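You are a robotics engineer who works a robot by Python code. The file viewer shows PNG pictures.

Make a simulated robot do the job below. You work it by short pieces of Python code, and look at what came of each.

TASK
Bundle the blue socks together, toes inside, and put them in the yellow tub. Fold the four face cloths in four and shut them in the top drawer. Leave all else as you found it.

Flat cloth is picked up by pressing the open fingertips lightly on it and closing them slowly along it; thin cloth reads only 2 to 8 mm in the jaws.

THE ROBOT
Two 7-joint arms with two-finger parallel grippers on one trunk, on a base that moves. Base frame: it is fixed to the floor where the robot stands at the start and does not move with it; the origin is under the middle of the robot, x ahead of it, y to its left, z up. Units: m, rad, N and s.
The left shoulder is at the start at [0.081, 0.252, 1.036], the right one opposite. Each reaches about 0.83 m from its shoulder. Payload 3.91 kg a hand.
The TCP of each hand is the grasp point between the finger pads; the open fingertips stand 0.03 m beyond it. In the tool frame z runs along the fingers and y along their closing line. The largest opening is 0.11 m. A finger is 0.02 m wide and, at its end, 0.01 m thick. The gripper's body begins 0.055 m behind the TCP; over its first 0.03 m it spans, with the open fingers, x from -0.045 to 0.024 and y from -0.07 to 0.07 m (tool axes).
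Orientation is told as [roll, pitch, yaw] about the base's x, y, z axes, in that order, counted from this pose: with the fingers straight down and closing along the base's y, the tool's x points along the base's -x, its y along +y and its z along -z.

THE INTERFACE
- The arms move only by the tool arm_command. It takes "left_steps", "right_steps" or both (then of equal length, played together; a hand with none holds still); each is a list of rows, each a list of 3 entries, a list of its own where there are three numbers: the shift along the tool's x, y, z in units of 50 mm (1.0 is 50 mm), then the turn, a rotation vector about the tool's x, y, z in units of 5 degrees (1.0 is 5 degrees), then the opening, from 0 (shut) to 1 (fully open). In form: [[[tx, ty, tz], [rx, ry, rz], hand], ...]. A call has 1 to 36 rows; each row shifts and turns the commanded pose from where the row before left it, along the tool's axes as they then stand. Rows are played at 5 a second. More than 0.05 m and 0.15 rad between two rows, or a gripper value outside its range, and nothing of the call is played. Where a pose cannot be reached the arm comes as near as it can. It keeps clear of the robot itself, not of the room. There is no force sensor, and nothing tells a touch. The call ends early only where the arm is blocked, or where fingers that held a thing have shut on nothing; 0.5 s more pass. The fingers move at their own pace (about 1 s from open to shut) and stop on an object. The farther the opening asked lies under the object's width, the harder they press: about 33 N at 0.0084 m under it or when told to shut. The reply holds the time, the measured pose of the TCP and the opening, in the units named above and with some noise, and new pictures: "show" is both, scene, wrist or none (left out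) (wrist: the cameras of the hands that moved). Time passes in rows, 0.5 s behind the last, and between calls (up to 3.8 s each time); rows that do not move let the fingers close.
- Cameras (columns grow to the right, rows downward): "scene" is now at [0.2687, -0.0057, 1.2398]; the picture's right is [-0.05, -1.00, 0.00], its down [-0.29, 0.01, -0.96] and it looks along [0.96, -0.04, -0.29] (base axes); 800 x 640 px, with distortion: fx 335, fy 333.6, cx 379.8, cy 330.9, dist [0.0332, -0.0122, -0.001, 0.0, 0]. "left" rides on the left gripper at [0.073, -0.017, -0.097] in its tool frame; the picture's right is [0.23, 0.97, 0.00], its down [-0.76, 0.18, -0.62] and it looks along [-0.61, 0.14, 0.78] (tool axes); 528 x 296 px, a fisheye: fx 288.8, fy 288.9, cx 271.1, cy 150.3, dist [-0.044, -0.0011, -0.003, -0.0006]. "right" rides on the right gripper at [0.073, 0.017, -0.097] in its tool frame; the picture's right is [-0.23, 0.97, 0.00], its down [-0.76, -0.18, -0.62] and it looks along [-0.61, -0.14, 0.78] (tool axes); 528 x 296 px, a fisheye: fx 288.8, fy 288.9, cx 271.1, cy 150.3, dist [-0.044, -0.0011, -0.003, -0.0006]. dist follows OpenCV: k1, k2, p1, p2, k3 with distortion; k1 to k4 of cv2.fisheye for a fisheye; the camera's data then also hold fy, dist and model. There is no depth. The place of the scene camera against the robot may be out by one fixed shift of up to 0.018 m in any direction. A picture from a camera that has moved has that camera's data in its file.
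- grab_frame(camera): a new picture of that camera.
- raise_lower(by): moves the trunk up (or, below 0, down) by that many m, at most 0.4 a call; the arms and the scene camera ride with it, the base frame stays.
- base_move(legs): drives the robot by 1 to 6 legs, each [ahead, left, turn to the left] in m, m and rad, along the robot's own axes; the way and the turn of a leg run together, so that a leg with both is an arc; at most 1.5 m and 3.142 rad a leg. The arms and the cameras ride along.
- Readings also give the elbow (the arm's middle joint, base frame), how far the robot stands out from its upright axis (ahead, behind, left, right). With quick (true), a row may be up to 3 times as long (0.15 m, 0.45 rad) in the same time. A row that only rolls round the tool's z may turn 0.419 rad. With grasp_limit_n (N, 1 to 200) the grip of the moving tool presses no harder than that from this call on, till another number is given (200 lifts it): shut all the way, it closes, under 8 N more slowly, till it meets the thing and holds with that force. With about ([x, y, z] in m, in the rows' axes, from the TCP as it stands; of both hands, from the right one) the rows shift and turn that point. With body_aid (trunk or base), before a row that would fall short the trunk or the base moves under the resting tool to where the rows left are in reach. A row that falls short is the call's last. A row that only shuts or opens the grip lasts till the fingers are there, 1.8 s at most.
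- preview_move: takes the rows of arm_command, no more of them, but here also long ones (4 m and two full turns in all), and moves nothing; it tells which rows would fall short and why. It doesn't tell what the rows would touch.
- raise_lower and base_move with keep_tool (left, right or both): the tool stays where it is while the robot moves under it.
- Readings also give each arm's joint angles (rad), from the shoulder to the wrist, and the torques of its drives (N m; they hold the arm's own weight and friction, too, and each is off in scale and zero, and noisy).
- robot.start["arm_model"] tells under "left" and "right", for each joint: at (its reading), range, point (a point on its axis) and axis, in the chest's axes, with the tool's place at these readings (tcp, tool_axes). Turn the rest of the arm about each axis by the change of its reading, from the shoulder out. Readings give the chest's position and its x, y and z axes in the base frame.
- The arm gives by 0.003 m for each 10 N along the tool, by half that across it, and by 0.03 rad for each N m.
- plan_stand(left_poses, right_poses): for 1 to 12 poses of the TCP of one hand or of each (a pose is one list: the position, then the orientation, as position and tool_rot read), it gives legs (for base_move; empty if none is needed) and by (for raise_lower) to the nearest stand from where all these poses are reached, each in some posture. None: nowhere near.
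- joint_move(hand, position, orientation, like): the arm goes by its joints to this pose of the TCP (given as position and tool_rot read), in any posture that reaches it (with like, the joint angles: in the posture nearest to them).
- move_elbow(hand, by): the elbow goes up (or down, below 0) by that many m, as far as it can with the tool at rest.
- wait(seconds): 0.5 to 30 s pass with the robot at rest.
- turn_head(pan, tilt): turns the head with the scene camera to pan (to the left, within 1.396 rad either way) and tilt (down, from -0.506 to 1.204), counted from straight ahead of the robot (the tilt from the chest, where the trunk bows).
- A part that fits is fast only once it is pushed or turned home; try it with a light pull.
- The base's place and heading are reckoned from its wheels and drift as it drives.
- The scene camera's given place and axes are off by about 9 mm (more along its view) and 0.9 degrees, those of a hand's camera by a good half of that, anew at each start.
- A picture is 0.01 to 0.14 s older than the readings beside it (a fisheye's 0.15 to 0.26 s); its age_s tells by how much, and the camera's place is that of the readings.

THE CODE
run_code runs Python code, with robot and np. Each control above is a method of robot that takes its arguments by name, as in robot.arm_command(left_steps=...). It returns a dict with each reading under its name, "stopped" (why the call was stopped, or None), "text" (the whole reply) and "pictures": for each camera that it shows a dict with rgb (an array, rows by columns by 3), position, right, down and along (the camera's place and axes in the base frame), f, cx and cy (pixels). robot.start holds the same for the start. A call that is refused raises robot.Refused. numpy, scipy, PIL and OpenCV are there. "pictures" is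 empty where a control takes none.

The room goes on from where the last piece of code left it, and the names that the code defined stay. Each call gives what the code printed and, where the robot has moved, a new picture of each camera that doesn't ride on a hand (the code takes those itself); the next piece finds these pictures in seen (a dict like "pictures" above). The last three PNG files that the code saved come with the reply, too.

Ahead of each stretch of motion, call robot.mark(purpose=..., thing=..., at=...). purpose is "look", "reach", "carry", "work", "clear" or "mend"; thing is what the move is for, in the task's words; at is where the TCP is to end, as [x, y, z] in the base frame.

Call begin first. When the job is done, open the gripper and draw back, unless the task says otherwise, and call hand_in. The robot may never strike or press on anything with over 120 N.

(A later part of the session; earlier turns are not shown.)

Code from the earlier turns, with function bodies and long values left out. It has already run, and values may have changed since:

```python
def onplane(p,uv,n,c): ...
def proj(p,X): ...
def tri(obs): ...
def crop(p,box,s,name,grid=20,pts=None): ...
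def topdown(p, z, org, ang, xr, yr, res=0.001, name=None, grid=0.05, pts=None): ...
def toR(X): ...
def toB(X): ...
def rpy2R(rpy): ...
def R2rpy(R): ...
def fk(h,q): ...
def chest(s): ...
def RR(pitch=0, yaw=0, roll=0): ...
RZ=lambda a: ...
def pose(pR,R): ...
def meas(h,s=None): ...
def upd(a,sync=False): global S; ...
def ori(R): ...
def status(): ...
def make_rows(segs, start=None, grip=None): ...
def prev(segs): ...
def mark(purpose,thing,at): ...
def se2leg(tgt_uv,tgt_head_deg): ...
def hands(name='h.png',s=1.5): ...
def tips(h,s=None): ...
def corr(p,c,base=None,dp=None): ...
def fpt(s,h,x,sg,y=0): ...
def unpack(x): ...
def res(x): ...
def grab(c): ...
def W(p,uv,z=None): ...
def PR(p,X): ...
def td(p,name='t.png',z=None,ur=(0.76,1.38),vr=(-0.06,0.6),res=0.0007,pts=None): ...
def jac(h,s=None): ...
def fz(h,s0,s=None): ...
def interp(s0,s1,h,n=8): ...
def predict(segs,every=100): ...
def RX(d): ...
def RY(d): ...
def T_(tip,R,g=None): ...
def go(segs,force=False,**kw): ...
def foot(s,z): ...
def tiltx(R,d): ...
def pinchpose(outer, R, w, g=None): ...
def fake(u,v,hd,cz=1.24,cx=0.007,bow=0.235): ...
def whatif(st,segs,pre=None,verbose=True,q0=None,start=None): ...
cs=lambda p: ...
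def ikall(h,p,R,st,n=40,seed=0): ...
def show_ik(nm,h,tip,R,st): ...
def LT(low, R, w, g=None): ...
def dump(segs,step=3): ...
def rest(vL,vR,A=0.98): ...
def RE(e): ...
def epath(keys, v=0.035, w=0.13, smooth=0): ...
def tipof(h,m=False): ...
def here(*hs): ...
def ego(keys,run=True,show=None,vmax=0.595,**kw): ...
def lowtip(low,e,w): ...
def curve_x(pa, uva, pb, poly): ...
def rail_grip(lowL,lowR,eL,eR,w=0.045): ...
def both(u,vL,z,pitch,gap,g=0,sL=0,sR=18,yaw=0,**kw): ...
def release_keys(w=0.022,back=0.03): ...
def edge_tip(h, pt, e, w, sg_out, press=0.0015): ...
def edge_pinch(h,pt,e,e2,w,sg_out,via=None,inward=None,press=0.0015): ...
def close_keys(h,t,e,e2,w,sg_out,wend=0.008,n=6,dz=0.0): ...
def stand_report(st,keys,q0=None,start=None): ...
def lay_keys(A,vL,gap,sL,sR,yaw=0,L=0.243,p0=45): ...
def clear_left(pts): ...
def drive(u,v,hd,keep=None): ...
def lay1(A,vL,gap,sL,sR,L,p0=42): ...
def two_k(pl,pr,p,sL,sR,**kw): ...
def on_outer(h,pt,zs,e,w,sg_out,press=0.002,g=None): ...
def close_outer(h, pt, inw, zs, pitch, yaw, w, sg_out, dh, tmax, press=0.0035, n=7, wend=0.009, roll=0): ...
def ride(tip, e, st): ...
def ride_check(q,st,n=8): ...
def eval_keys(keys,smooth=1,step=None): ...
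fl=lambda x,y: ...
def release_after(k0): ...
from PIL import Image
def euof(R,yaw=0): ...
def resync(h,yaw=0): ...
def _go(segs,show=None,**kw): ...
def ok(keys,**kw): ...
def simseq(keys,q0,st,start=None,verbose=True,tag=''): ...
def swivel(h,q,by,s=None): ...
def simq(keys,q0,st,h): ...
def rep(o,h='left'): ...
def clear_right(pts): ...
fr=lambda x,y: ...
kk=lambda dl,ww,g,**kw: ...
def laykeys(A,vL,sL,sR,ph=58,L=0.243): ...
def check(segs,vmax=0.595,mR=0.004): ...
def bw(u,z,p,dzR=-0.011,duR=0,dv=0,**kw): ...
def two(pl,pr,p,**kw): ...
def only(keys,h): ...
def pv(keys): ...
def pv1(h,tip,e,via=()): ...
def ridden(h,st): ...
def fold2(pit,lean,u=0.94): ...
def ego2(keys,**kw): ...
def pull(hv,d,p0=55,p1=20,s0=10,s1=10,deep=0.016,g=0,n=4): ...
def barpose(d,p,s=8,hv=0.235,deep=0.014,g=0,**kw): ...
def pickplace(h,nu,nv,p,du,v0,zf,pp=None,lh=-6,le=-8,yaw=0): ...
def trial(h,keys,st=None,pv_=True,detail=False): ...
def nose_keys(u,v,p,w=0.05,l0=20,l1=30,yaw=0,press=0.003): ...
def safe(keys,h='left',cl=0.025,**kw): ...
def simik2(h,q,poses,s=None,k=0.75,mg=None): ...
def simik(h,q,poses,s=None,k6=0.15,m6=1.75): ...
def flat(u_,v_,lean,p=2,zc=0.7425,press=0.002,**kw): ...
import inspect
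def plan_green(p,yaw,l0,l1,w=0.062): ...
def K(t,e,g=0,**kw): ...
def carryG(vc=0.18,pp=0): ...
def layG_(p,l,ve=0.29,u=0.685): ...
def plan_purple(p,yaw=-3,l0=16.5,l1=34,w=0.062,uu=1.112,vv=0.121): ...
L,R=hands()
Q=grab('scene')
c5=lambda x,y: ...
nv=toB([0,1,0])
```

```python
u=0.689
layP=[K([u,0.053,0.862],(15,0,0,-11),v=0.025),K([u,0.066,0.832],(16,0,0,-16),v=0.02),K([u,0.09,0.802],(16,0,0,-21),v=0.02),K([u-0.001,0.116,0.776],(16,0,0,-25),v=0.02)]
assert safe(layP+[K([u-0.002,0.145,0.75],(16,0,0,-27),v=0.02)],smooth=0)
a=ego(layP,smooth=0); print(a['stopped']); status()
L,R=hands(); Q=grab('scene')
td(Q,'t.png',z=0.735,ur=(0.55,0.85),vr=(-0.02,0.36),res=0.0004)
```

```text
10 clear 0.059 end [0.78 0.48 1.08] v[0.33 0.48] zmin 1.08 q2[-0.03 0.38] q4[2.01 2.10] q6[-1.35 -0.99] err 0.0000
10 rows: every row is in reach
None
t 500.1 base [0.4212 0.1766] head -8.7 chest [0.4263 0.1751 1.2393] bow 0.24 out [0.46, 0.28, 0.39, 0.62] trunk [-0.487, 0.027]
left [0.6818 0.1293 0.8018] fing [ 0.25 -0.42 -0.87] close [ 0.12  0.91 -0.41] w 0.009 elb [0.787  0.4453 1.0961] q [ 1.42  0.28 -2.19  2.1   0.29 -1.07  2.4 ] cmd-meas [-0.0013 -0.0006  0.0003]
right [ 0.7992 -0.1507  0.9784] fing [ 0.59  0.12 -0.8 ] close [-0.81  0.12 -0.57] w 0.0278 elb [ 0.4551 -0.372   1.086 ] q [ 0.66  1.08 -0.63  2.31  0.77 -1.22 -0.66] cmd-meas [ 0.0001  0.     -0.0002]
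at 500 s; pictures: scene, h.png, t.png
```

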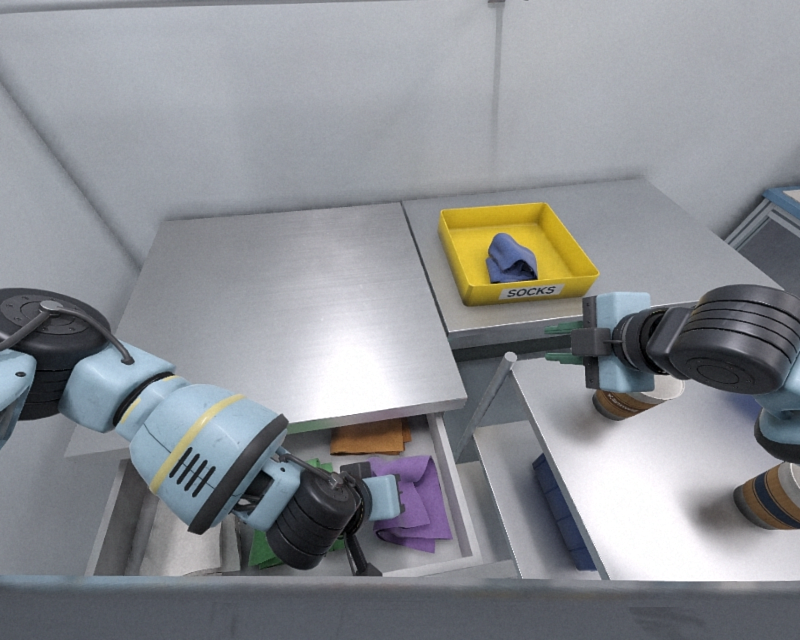

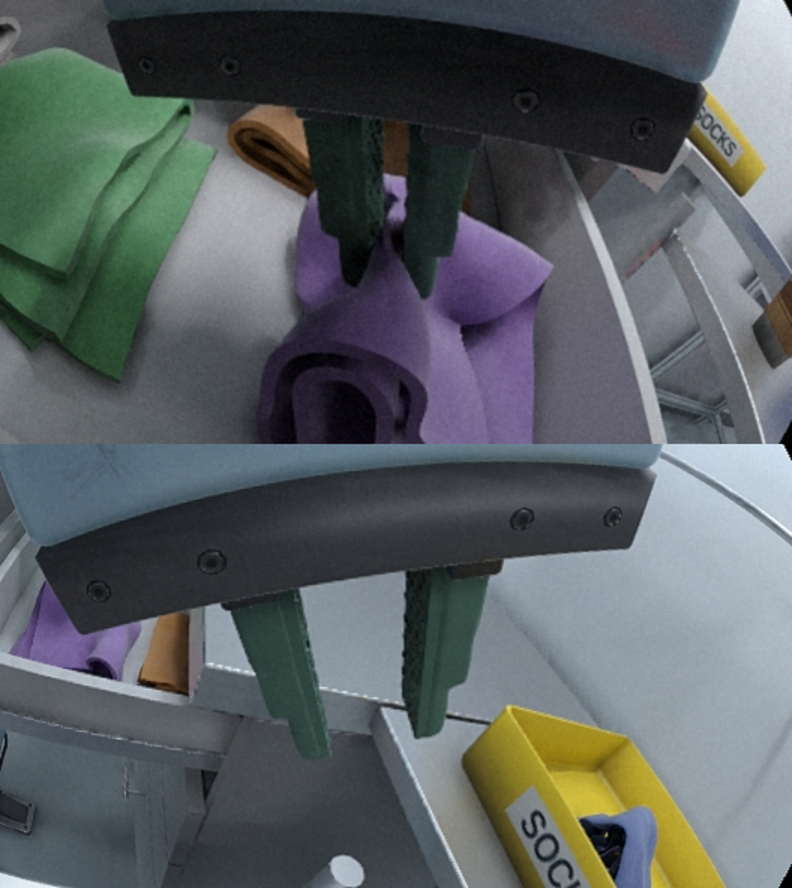

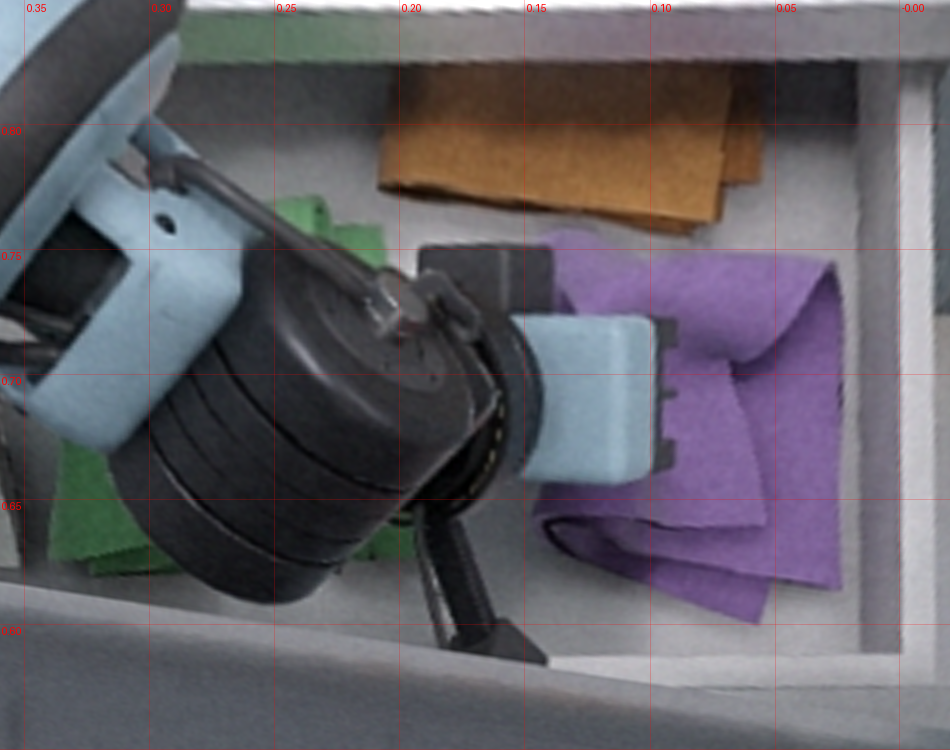

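```python
kE=[K([u-0.001,0.134,0.76],(16,0,0,-26),v=0.02),K([u-0.001,0.147,0.749],(16,0,0,-26),v=0.02)]
kR=[K([u-0.001,0.153,0.75],(16,0,0,-23),0.2),K([u-0.001,0.16,0.753],(15,0,0,-20),0.34),K([u-0.001,0.162,0.756],(15,0,0,-18),0.36),K([u-0.003,0.168,0.782],(14,0,0,-13),0.36,v=0.02),K([u-0.003,0.17,0.83],(11,0,0,-6),0.36)]
assert safe(kE+kR,smooth=0)
a=ego(kE,smooth=0); print(a['stopped'])
if not a['stopped']:
    mark('clear','purple face cloth',[u,0.17,0.86])
    a=ego(kR,smooth=0); print(a['stopped'])
status()
L,R=hands(); Q=grab('scene')
td(L,'t.png',z=0.735,ur=(0.55,0.85),vr=(-0.02,0.36),res=0.0004)
```

```text
10 clear 0.059 end [0.8  0.45 1.13] v[0.45 0.48] zmin 1.08 q2[0.30 0.39] q4[2.08 2.23] q6[-1.38 -1.01] err 0.0000
10 rows: every row is in reach
None
None
t 503.0 base [0.4211 0.1764] head -8.7 chest [0.4263 0.1751 1.2392] bow 0.24 out [0.46, 0.28, 0.4, 0.62] trunk [-0.487, 0.027]
left [0.681  0.1734 0.8589] fing [ 0.19 -0.11 -0.98] close [ 0.02  0.99 -0.11] w 0.0398 elb [0.8045 0.4405 1.1409] q [ 1.56  0.28 -2.06  2.23  0.8  -1.34  2.27] cmd-meas [-0.0007 -0.0003  0.0004]
right [ 0.7991 -0.1507  0.9783] fing [ 0.59  0.12 -0.8 ] close [-0.81  0.12 -0.57] w 0.0278 elb [ 0.4551 -0.372   1.086 ] q [ 0.66  1.08 -0.63  2.31  0.77 -1.22 -0.66] cmd-meas [ 0.0002  0.0001 -0.0001]
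at 503 s; pictures: scene, h.png, t.png
```

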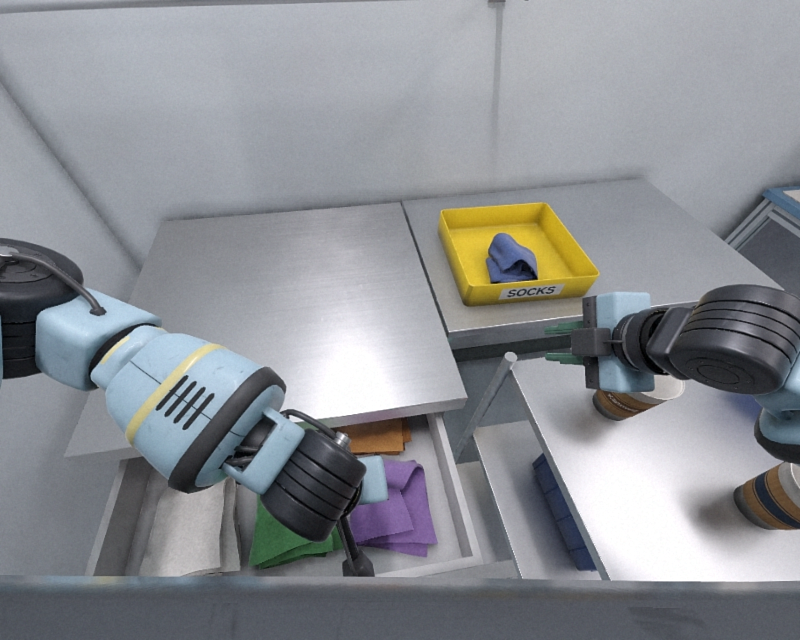

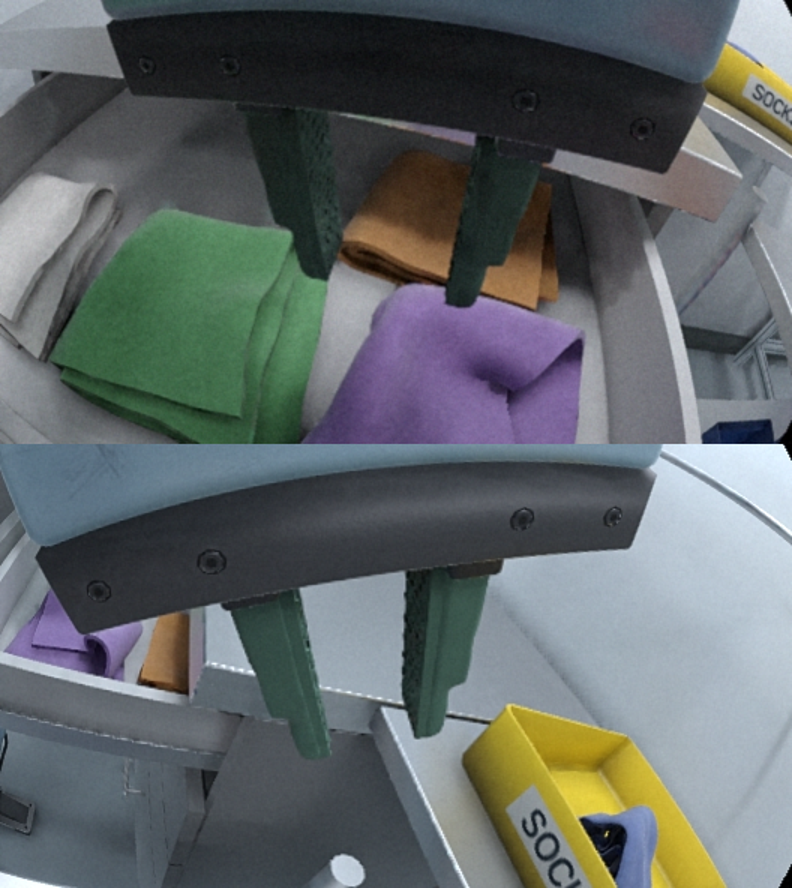

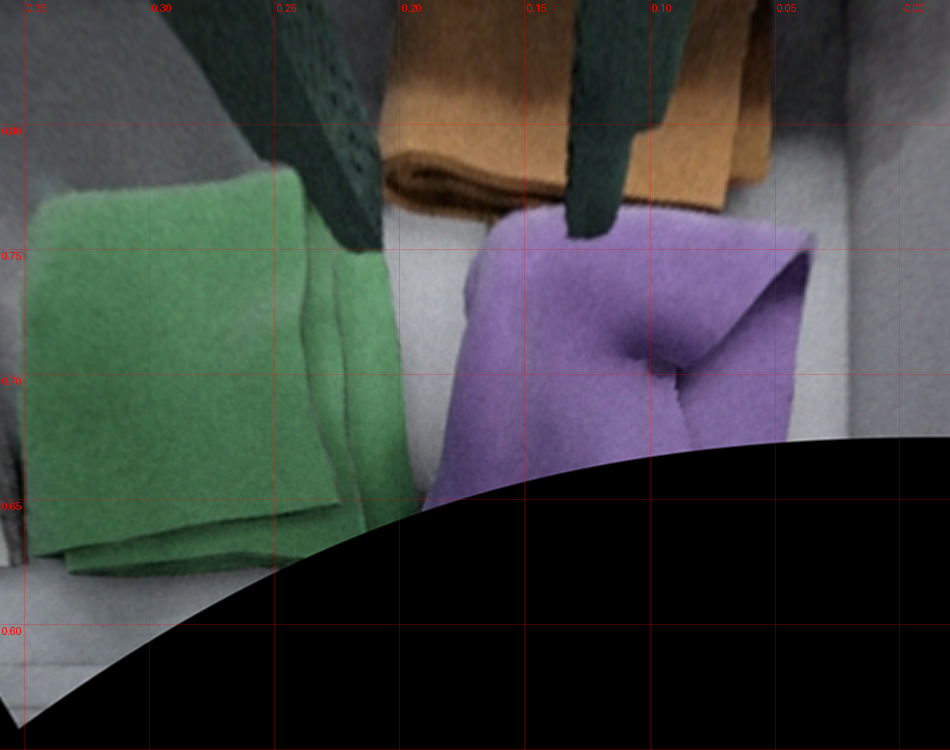

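```python
Qs=[grab('scene') for _ in range(6)]; Qm=dict(Qs[0]); Qm['rgb']=np.mean([q['rgb'] for q in Qs],0).astype(np.uint8)
Image.fromarray(Qm['rgb'][440:580,330:470]).resize((980,980),Image.BICUBIC).save('c.png')
Rs=[grab('right') for _ in range(6)]; Rm=np.mean([q['rgb'] for q in Rs],0).astype(np.uint8)
Image.fromarray(Rm[::-1,::-1][80:190,0:150]).resize((1050,770),Image.BICUBIC).save('r.png')
Ls=[grab('left') for _ in range(6)]; Lm=np.mean([q['rgb'] for q in Ls],0).astype(np.uint8)
Image.fromarray(Lm[::-1,::-1][160:296,190:420]).resize((1150,680),Image.BICUBIC).save('l.png')
```

```text
at 503 s; pictures: c.png, r.png, l.png
```

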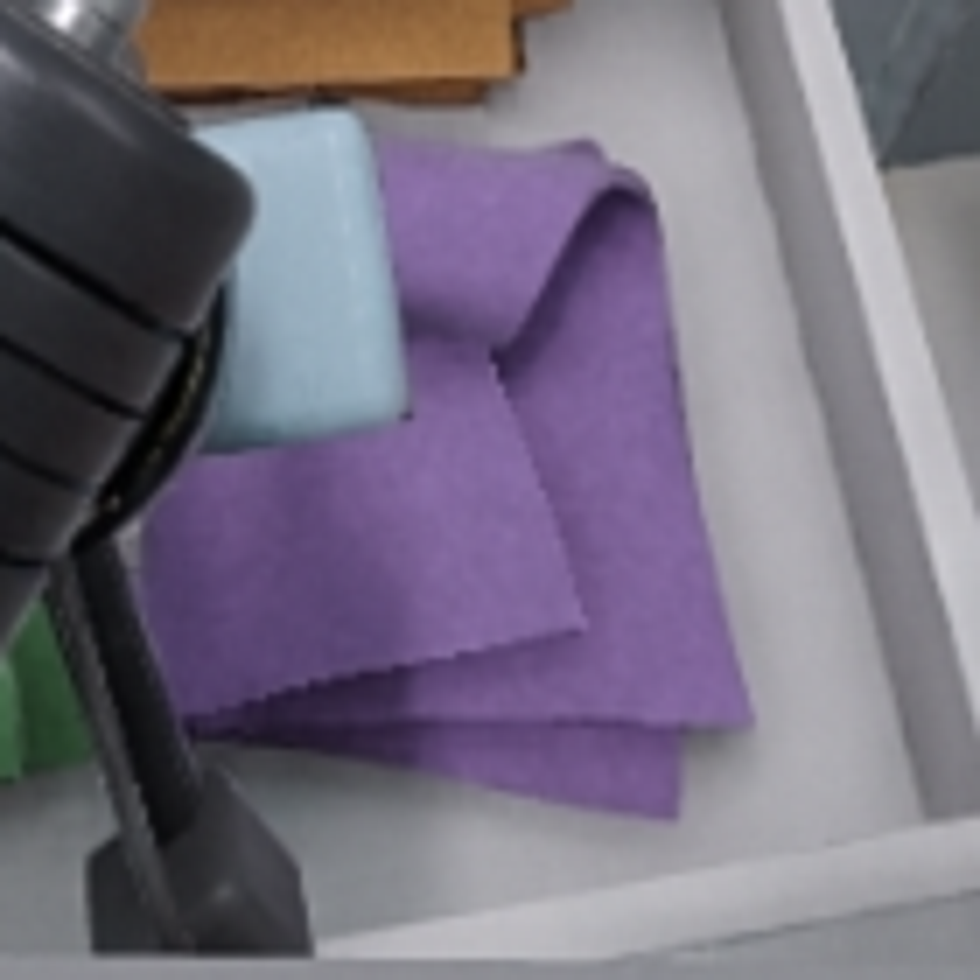

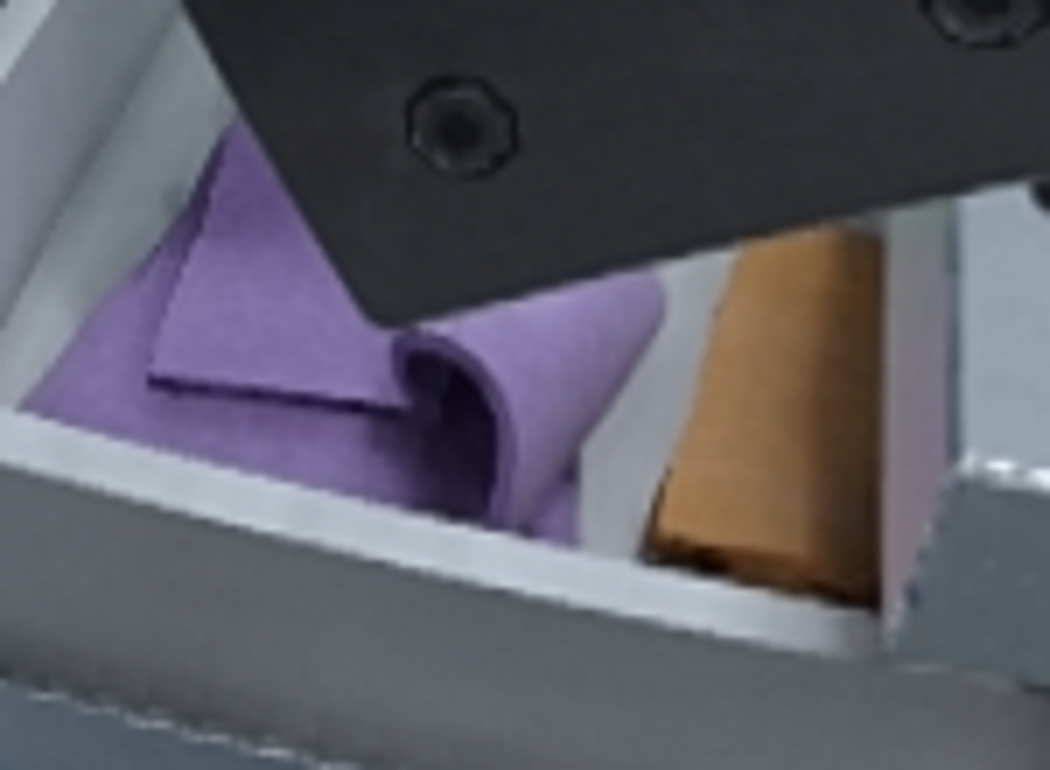

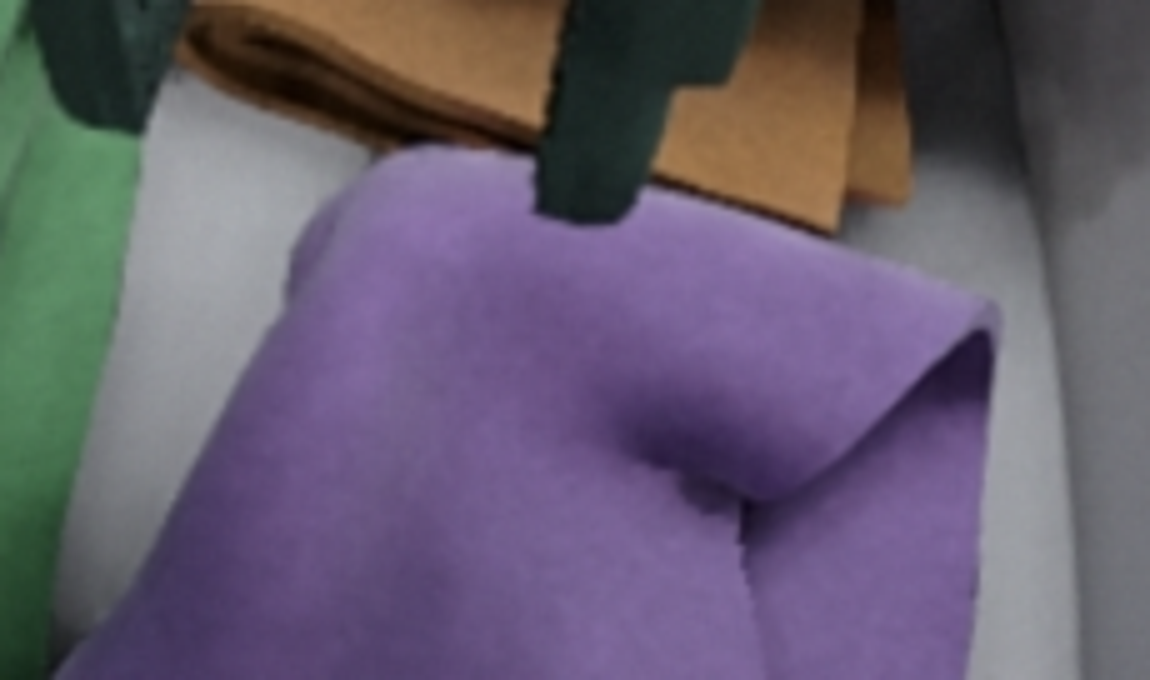

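```python
sc=lambda x,y:(330+x/7-0.5,440+y/7-0.5)
rc=lambda x,y:(527-(x/7-0.5),295-(80+y/7-0.5))
lc=lambda x,y:(527-(190+x/5-0.5),295-(160+y/5-0.5))
def T(*obs):
    X,e=tri([(p,[uv]) for p,uv in obs]); return toR(X).round(4),e
print('top corner',T((Qs[0],sc(585,630)),(Rs[0],rc(148,378))))
print('dimple',T((Qs[0],sc(497,362)),(Rs[0],rc(412,405))),T((Qs[0],sc(497,362)),(Ls[0],lc(742,505))))
print('arch near lip',T((Qs[0],sc(520,345)),(Rs[0],rc(398,355))),T((Qs[0],sc(520,345)),(Ls[0],lc(775,495))))
print('arch far',T((Qs[0],sc(612,188)),(Rs[0],rc(497,410))),T((Qs[0],sc(612,188)),(Ls[0],lc(980,325))))
for nm,uv,z in[('2nd corner',sc(755,722),0.738),('3rd corner',sc(680,822),0.73),('nose near',sc(185,725),0.745),('far fold end',sc(655,205),0.745),('low far',sc(595,142),0.732)]:
    print(nm,toR(onplane(Qs[0],[uv],[0,0,1],z)[0]).round(3))
```

```text
top corner (array([0.638 , 0.0856, 0.7483]), [0.0043, 0.0043])
dimple (array([0.6978, 0.0951, 0.7496]), [0.007, 0.007]) (array([0.6915, 0.095 , 0.7517]), [0.0016, 0.0016])
arch near lip (array([0.6952, 0.0902, 0.7664]), [0.005, 0.005]) (array([0.6947, 0.0889, 0.7507]), [0.0018, 0.0018])
arch far (array([0.7211, 0.0631, 0.7823]), [0.0037, 0.0037]) (array([0.7207, 0.0615, 0.772 ]), [0.0008, 0.0008])
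2nd corner [0.612 0.049 0.738]
3rd corner [0.597 0.069 0.73 ]
nose near [0.63  0.175 0.745]
far fold end [0.722 0.047 0.745]
low far [0.743 0.057 0.732]
at 503 s; pictures: none, as the robot has not moved
```

```python
uP,vP,wP=0.652,0.102,0.048
kH=[K([0.668,0.135,0.805],(4,0,0,-2),0.4),K([uP,vP,0.772],(-2,0,0,0),wP/0.11,v=0.025)]
kD=[K([uP,vP,0.7415],(-2,0,0,0),wP/0.11,v=0.012)]
kT=[K([uP,vP+0.02,0.7415],(-2,0,0,0),0),K([uP-0.03,vP+0.004,0.757],(-2,0,0,0),0)]
print(safe(kH+kD+kT,smooth=0))
assert safe(kH,smooth=1)
mark('mend','purple face cloth',[uP,vP,0.772])
a=ego(kH,smooth=1); print(a['stopped']); status()
def avg(c,n=5):
    ps=[grab(c) for _ in range(n)]; q=dict(ps[-1]); q['rgb']=np.mean([p['rgb'] for p in ps],0).astype(np.uint8); return q
L=avg('left'); R=avg('right'); Q=avg('scene')
Image.fromarray(L['rgb'][::-1,::-1]).resize((1320,740),Image.BICUBIC).save('l.png')
Image.fromarray(R['rgb'][::-1,::-1][80:190,0:150]).resize((1050,770),Image.BICUBIC).save('r.png')
td(L,'t.png',z=0.748,ur=(0.6,0.78),vr=(0.0,0.22),res=0.00025)
```

```text
10 clear 0.059 end [0.77 0.36 1.08] v[0.36 0.42] zmin 1.08 q2[0.03 0.22] q4[1.76 2.14] q6[-1.33 -1.20] err 0.0000
10 rows: every row is in reach
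True
4 clear 0.059 end [0.78 0.36 1.1 ] v[0.36 0.42] zmin 1.10 q2[0.05 0.22] q4[1.83 2.14] q6[-1.33 -1.25] err 0.0000
4 rows: every row is in reach
None
t 504.2 base [0.4211 0.1764] head -8.7 chest [0.4261 0.175  1.2394] bow 0.24 out [0.46, 0.28, 0.32, 0.62] trunk [-0.487, 0.027]
left [0.6542 0.1014 0.8015] fing [-0.04  0.   -1.  ] close [-0.  1.  0.] w 0.0478 elb [0.7822 0.3649 1.0959] q [ 1.42  0.05 -2.    1.83  1.09 -1.25  2.09] cmd-meas [-0.0012  0.0006  0.0005]
right [ 0.7992 -0.1507  0.9785] fing [ 0.59  0.12 -0.8 ] close [-0.81  0.12 -0.57] w 0.0278 elb [ 0.4551 -0.372   1.086 ] q [ 0.66  1.08 -0.63  2.31  0.77 -1.22 -0.66] cmd-meas [ 0.0001  0.     -0.0003]
at 504 s; pictures: scene, l.png, r.png, t.png
```

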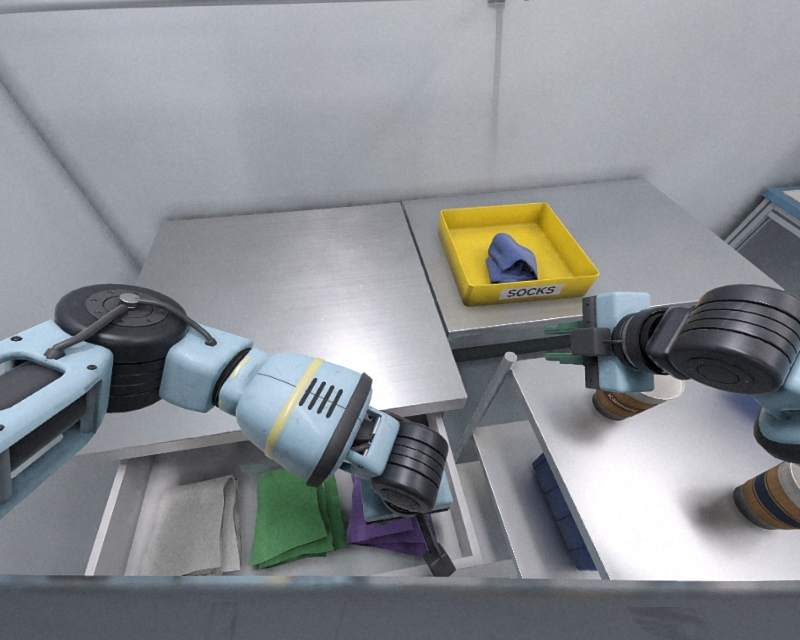

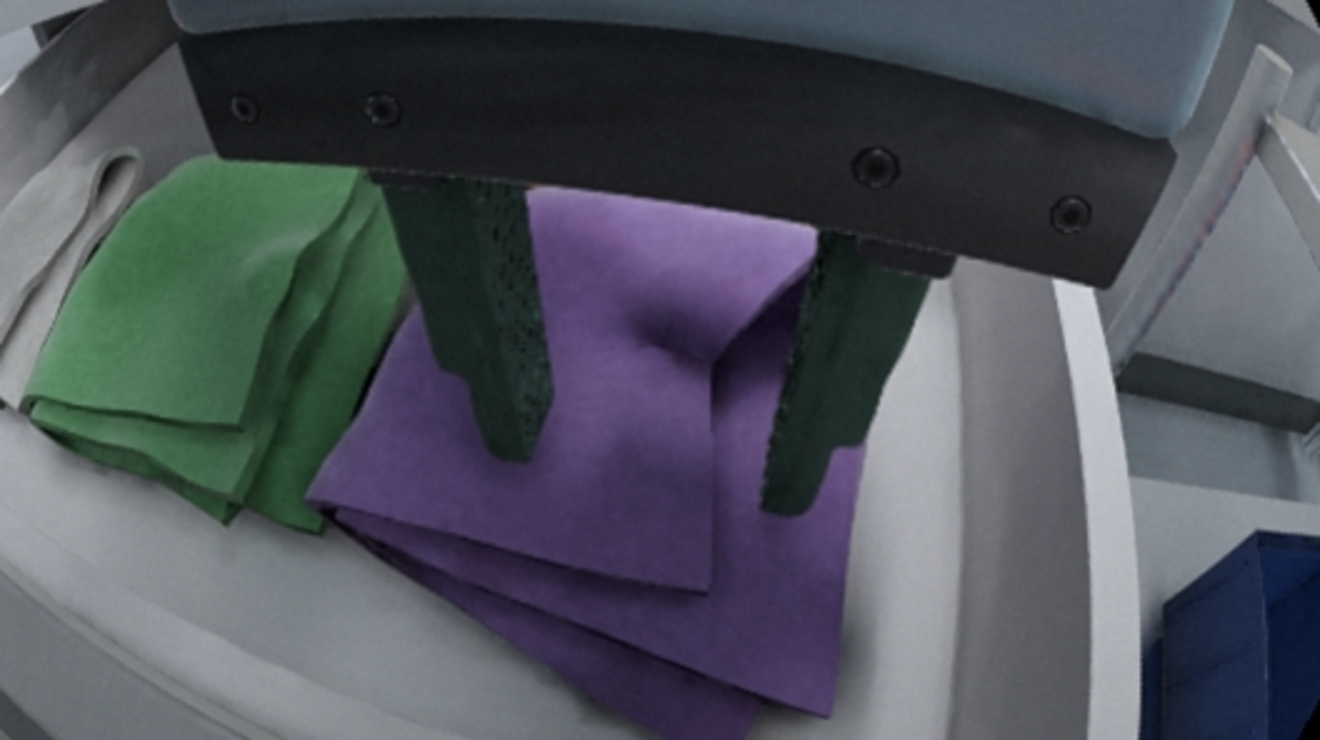

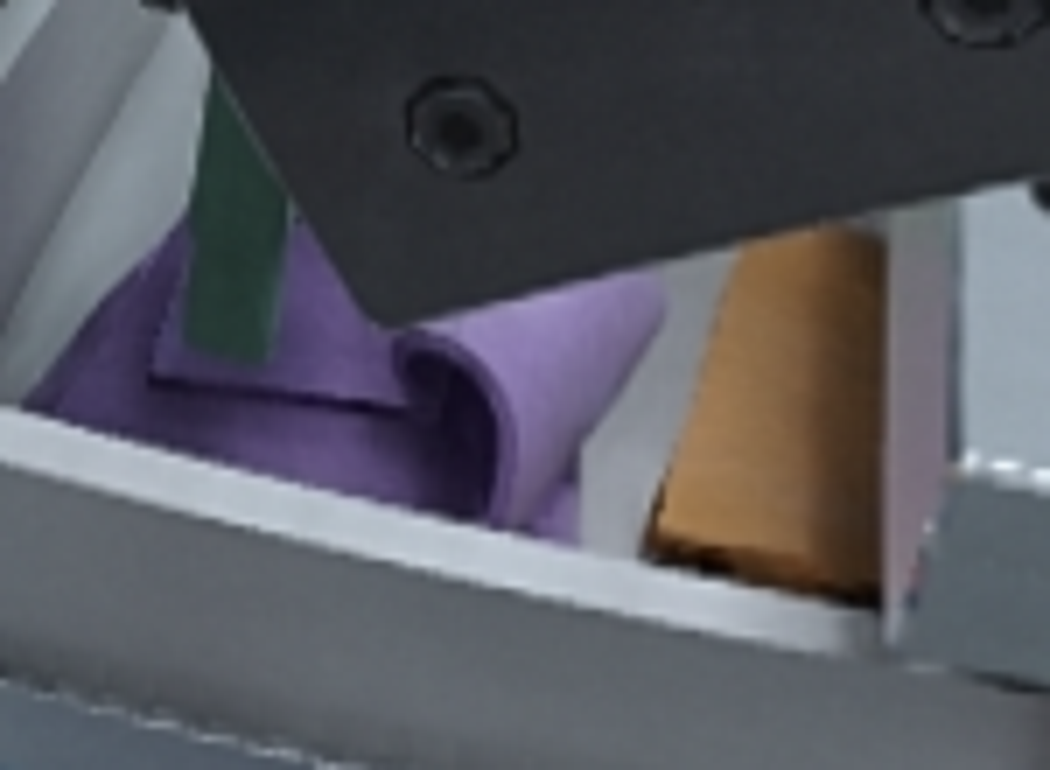

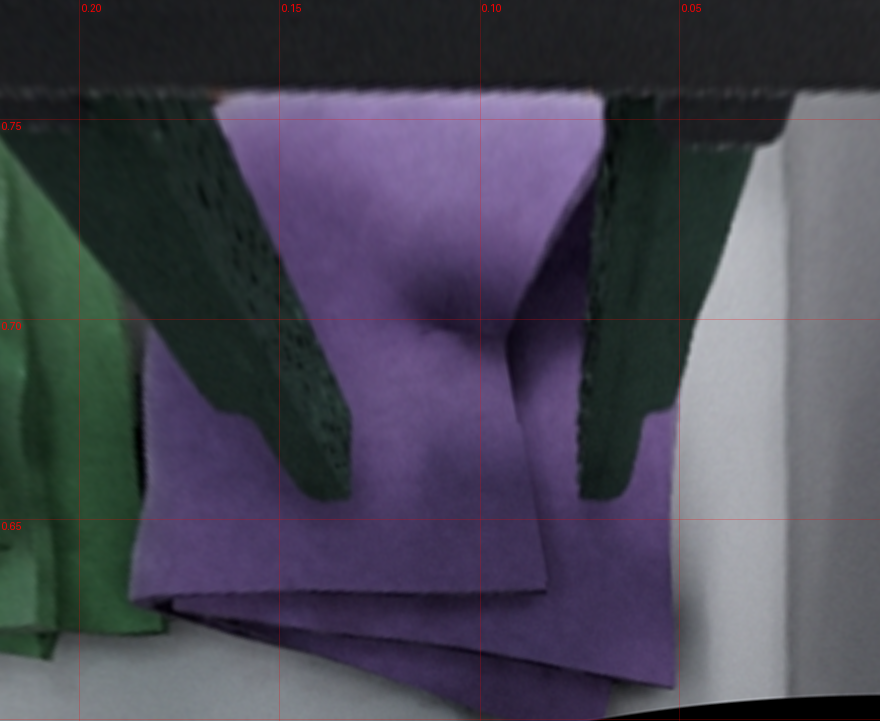

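```python
l25=lambda x,y:(527-(x/2.5-0.5),295-(y/2.5-0.5))
print('top',T((L,l25(710,592)),(Rs[0],rc(148,378))),T((L,l25(710,592)),(Qs[0],sc(585,630))))
print('2nd',T((L,l25(832,716)),(Qs[0],sc(755,722))))
print('finger',T((L,l25(785,517)),(R,rc(186,352))))
uP=0.648; vP=0.1015
kD=[K([uP,vP,0.7425],(-2,0,0,0),wP/0.11,v=0.011)]
assert safe(kD,smooth=0)
a=ego(kD,smooth=0); print(a['stopped']); status()
def look():
    global L,R,Q
    L=avg('left'); R=avg('right'); Q=avg('scene')
    Image.fromarray(L['rgb'][::-1,::-1]).resize((1320,740),Image.BICUBIC).save('l.png')
    Image.fromarray(R['rgb'][::-1,::-1][80:190,0:150]).resize((1050,770),Image.BICUBIC).save('r.png')
look()
```

```text
top (array([0.6378, 0.0854, 0.7466]), [0.0048, 0.0048]) (array([0.6347, 0.0833, 0.7422]), [0.0003, 0.0003])
2nd (array([0.6129, 0.0469, 0.7262]), [0.0005, 0.0005])
finger (array([0.6503, 0.0731, 0.7667]), [0.0046, 0.0046])
3 clear 0.059 end [0.77 0.36 1.08] v[0.36 0.36] zmin 1.08 q2[0.04 0.05] q4[1.76 1.81] q6[-1.24 -1.21] err 0.0000
3 rows: every row is in reach
None
t 505.0 base [0.4212 0.1766] head -8.7 chest [0.426  0.1753 1.2395] bow 0.24 out [0.46, 0.28, 0.32, 0.62] trunk [-0.487, 0.027]
left [0.6514 0.1011 0.7735] fing [-0.03  0.   -1.  ] close [-0.  1.  0.] w 0.0478 elb [0.7736 0.362  1.0791] q [ 1.36  0.04 -2.03  1.76  1.04 -1.22  2.07] cmd-meas [-0.0024  0.0004 -0.001 ]
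right [ 0.7992 -0.1506  0.9786] fing [ 0.59  0.12 -0.8 ] close [-0.81  0.12 -0.57] w 0.0278 elb [ 0.4551 -0.372   1.086 ] q [ 0.66  1.08 -0.63  2.31  0.77 -1.22 -0.66] cmd-meas [ 0.0001 -0.0001 -0.0004]
at 505 s; pictures: scene, l.png, r.png
```

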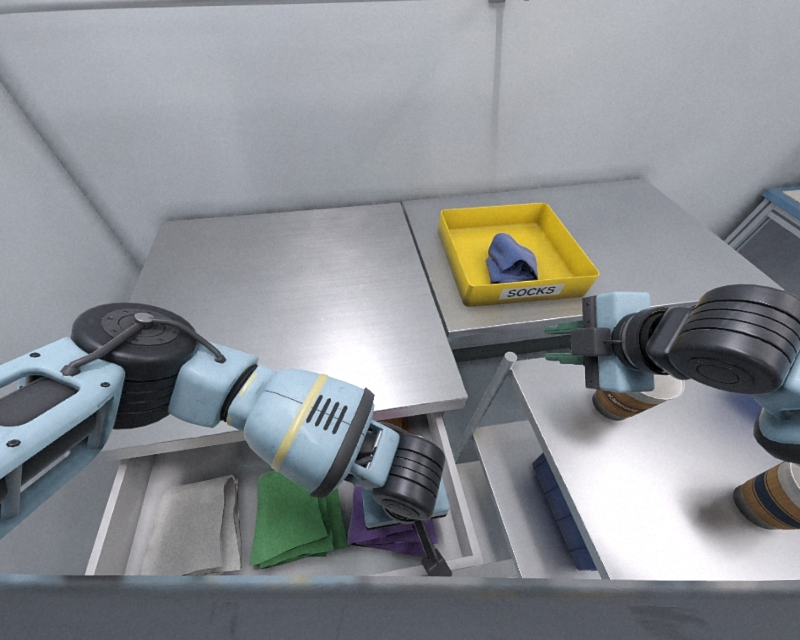

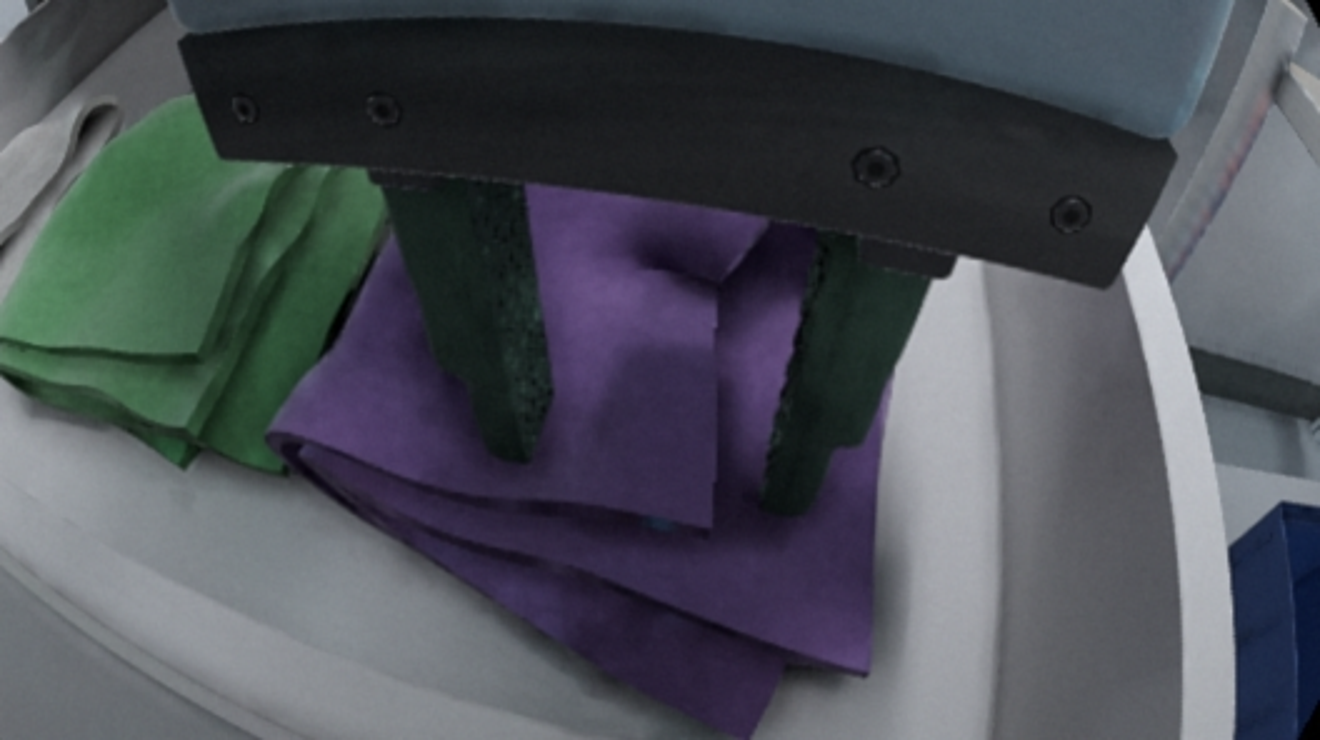

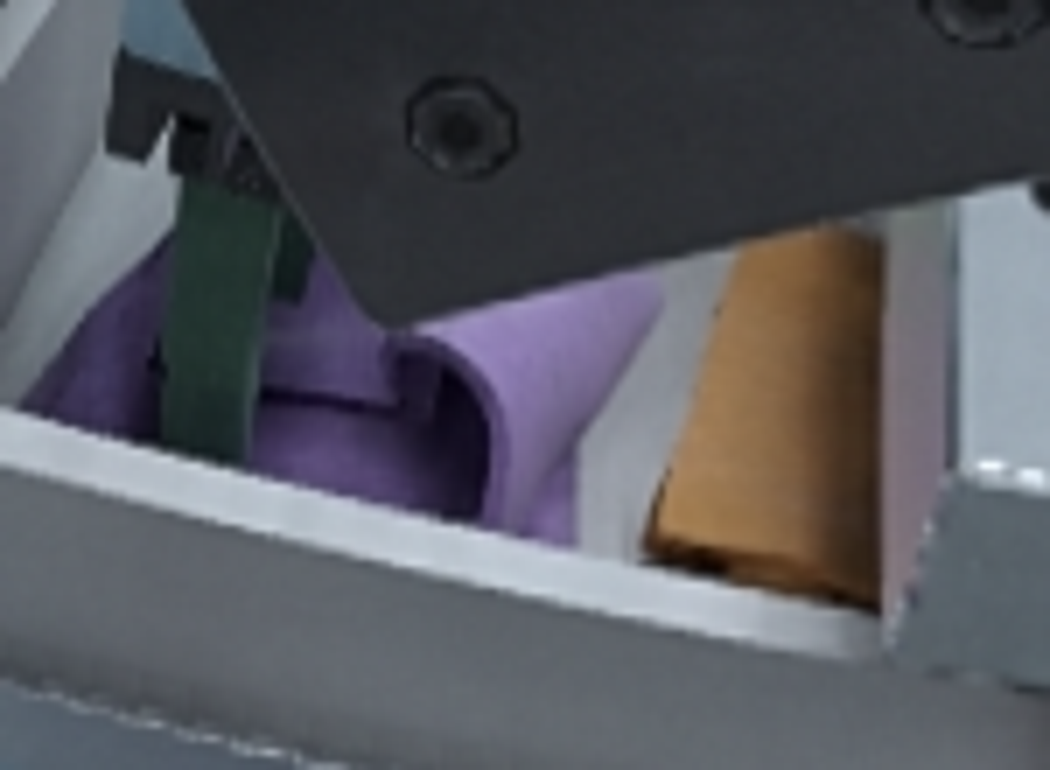

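```python
Image.fromarray(L['rgb'][::-1,::-1][180:240,230:330]).resize((1000,600),Image.BICUBIC).save('z.png')
vin=vP+wP/2
def ck_(ws,z=0.742): return [K([uP,vin-max(w,0.006)/2,z],(-2,0,0,0),w/0.11) for w in ws]
a=ego(ck_([0.042,0.036,0.03,0.024]),smooth=0); print(a['stopped']); status(); look()
```

```text
None
t 506.4 base [0.4212 0.1765] head -8.7 chest [0.426  0.175  1.2396] bow 0.24 out [0.46, 0.28, 0.32, 0.62] trunk [-0.487, 0.027]
left [0.6504 0.1117 0.7735] fing [-0.03 -0.   -1.  ] close [-0.  1. -0.] w 0.0232 elb [0.7767 0.3692 1.083 ] q [ 1.38  0.06 -2.05  1.8   1.03 -1.21  2.09] cmd-meas [-0.0013  0.0018 -0.0015]
right [ 0.7993 -0.1507  0.9782] fing [ 0.59  0.12 -0.8 ] close [-0.81  0.12 -0.57] w 0.0278 elb [ 0.4551 -0.372   1.086 ] q [ 0.66  1.08 -0.63  2.31  0.77 -1.22 -0.66] cmd-meas [0. 0. 0.]
at 506 s; pictures: scene, z.png, l.png, r.png
```

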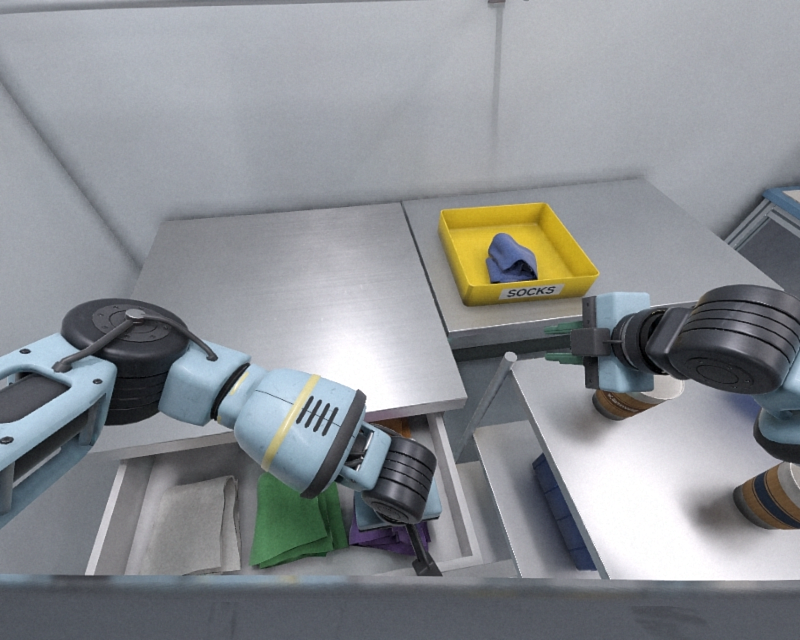

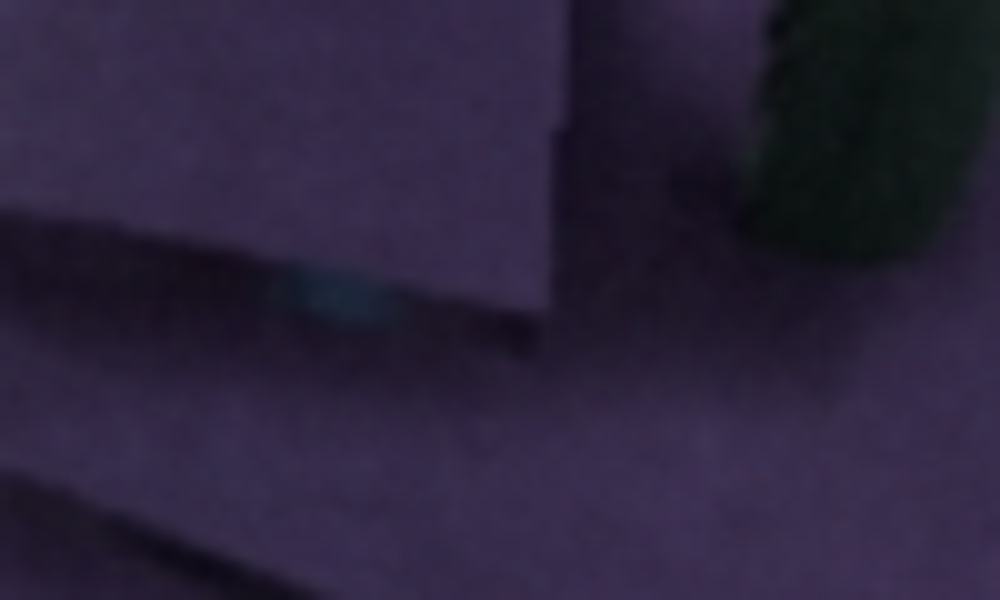

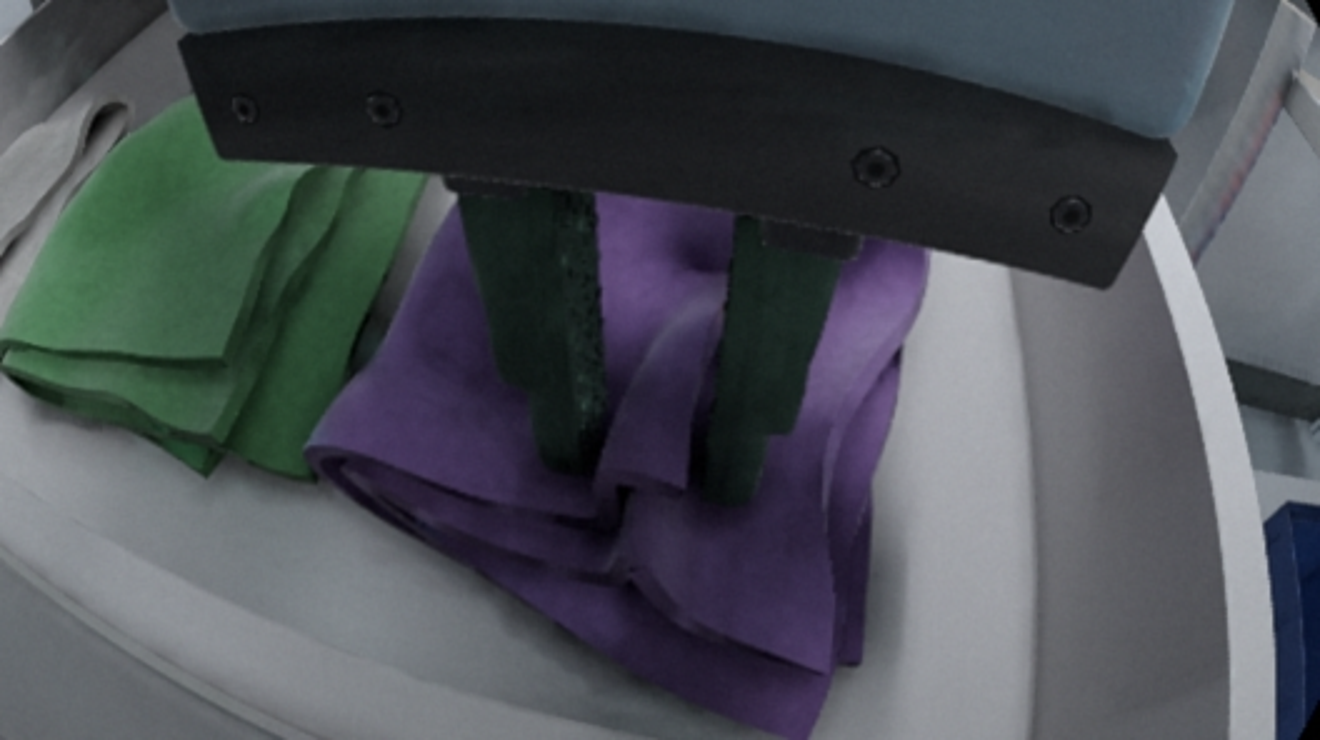

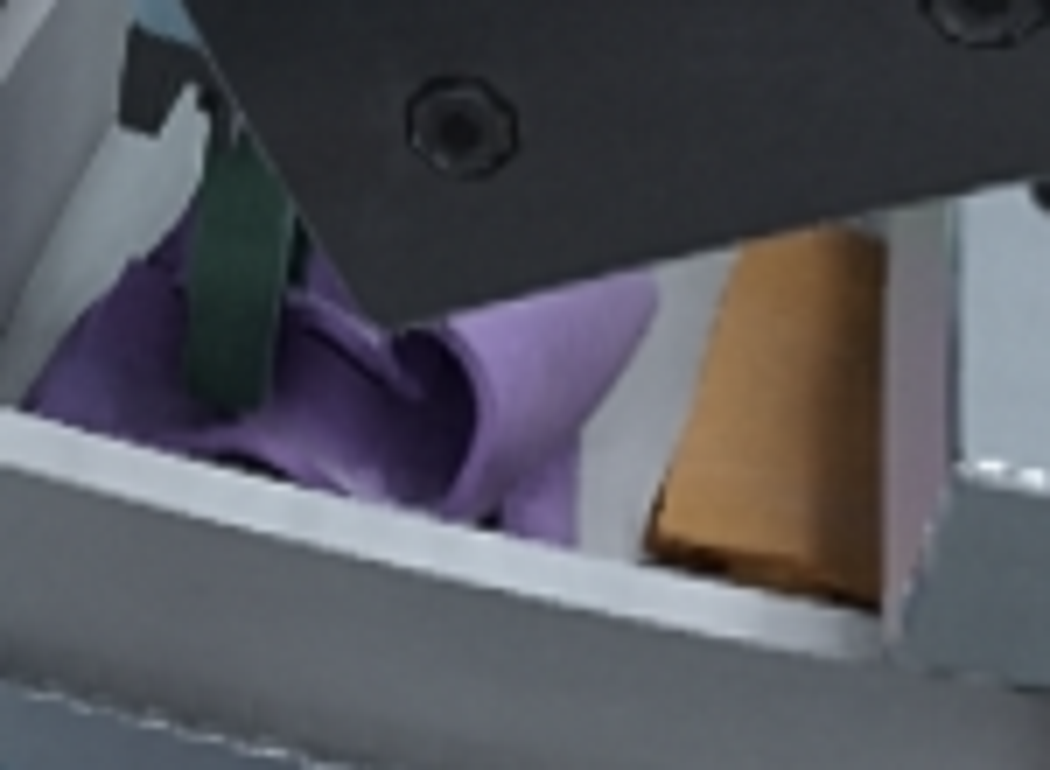

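```python
inner=np.array([uP,vin,0.7422])
def ki(l,w,d=(0,0,0),p=-2,**kw):
    e=(p,0,0,l); y=RE(e)[:,1]; extra=0.007*np.sin(np.radians(-l))
    return K(inner+np.array(d)+[0,0,extra]-y*max(w,0.006)/2,e,w/0.11,**kw)
ks=[ki(-6,0.023),ki(-12,0.023),ki(-17,0.023)]
assert safe(ks,smooth=0)
a=ego(ks,smooth=0); print(a['stopped']); status(); look()
```

```text
3 clear 0.059 end [0.78 0.44 1.07] v[0.39 0.44] zmin 1.07 q2[0.14 0.27] q4[1.87 1.96] q6[-1.13 -0.98] err 0.0000
3 rows: every row is in reach
None
t 507.5 base [0.4212 0.1766] head -8.7 chest [0.426  0.1751 1.2395] bow 0.24 out [0.46, 0.28, 0.38, 0.62] trunk [-0.487, 0.027]
left [0.6509 0.1225 0.7783] fing [-0.03 -0.29 -0.96] close [-0.01  0.96 -0.29] w 0.023 elb [0.7766 0.4384 1.074 ] q [ 1.34  0.26 -2.05  1.96  0.74 -0.98  2.15] cmd-meas [-0.0018  0.0008 -0.002 ]
right [ 0.7992 -0.1506  0.9785] fing [ 0.59  0.12 -0.8 ] close [-0.81  0.12 -0.57] w 0.0278 elb [ 0.4551 -0.372   1.086 ] q [ 0.66  1.08 -0.63  2.31  0.77 -1.22 -0.66] cmd-meas [ 0.0001 -0.0001 -0.0003]
at 507 s; pictures: scene, l.png, r.png
```

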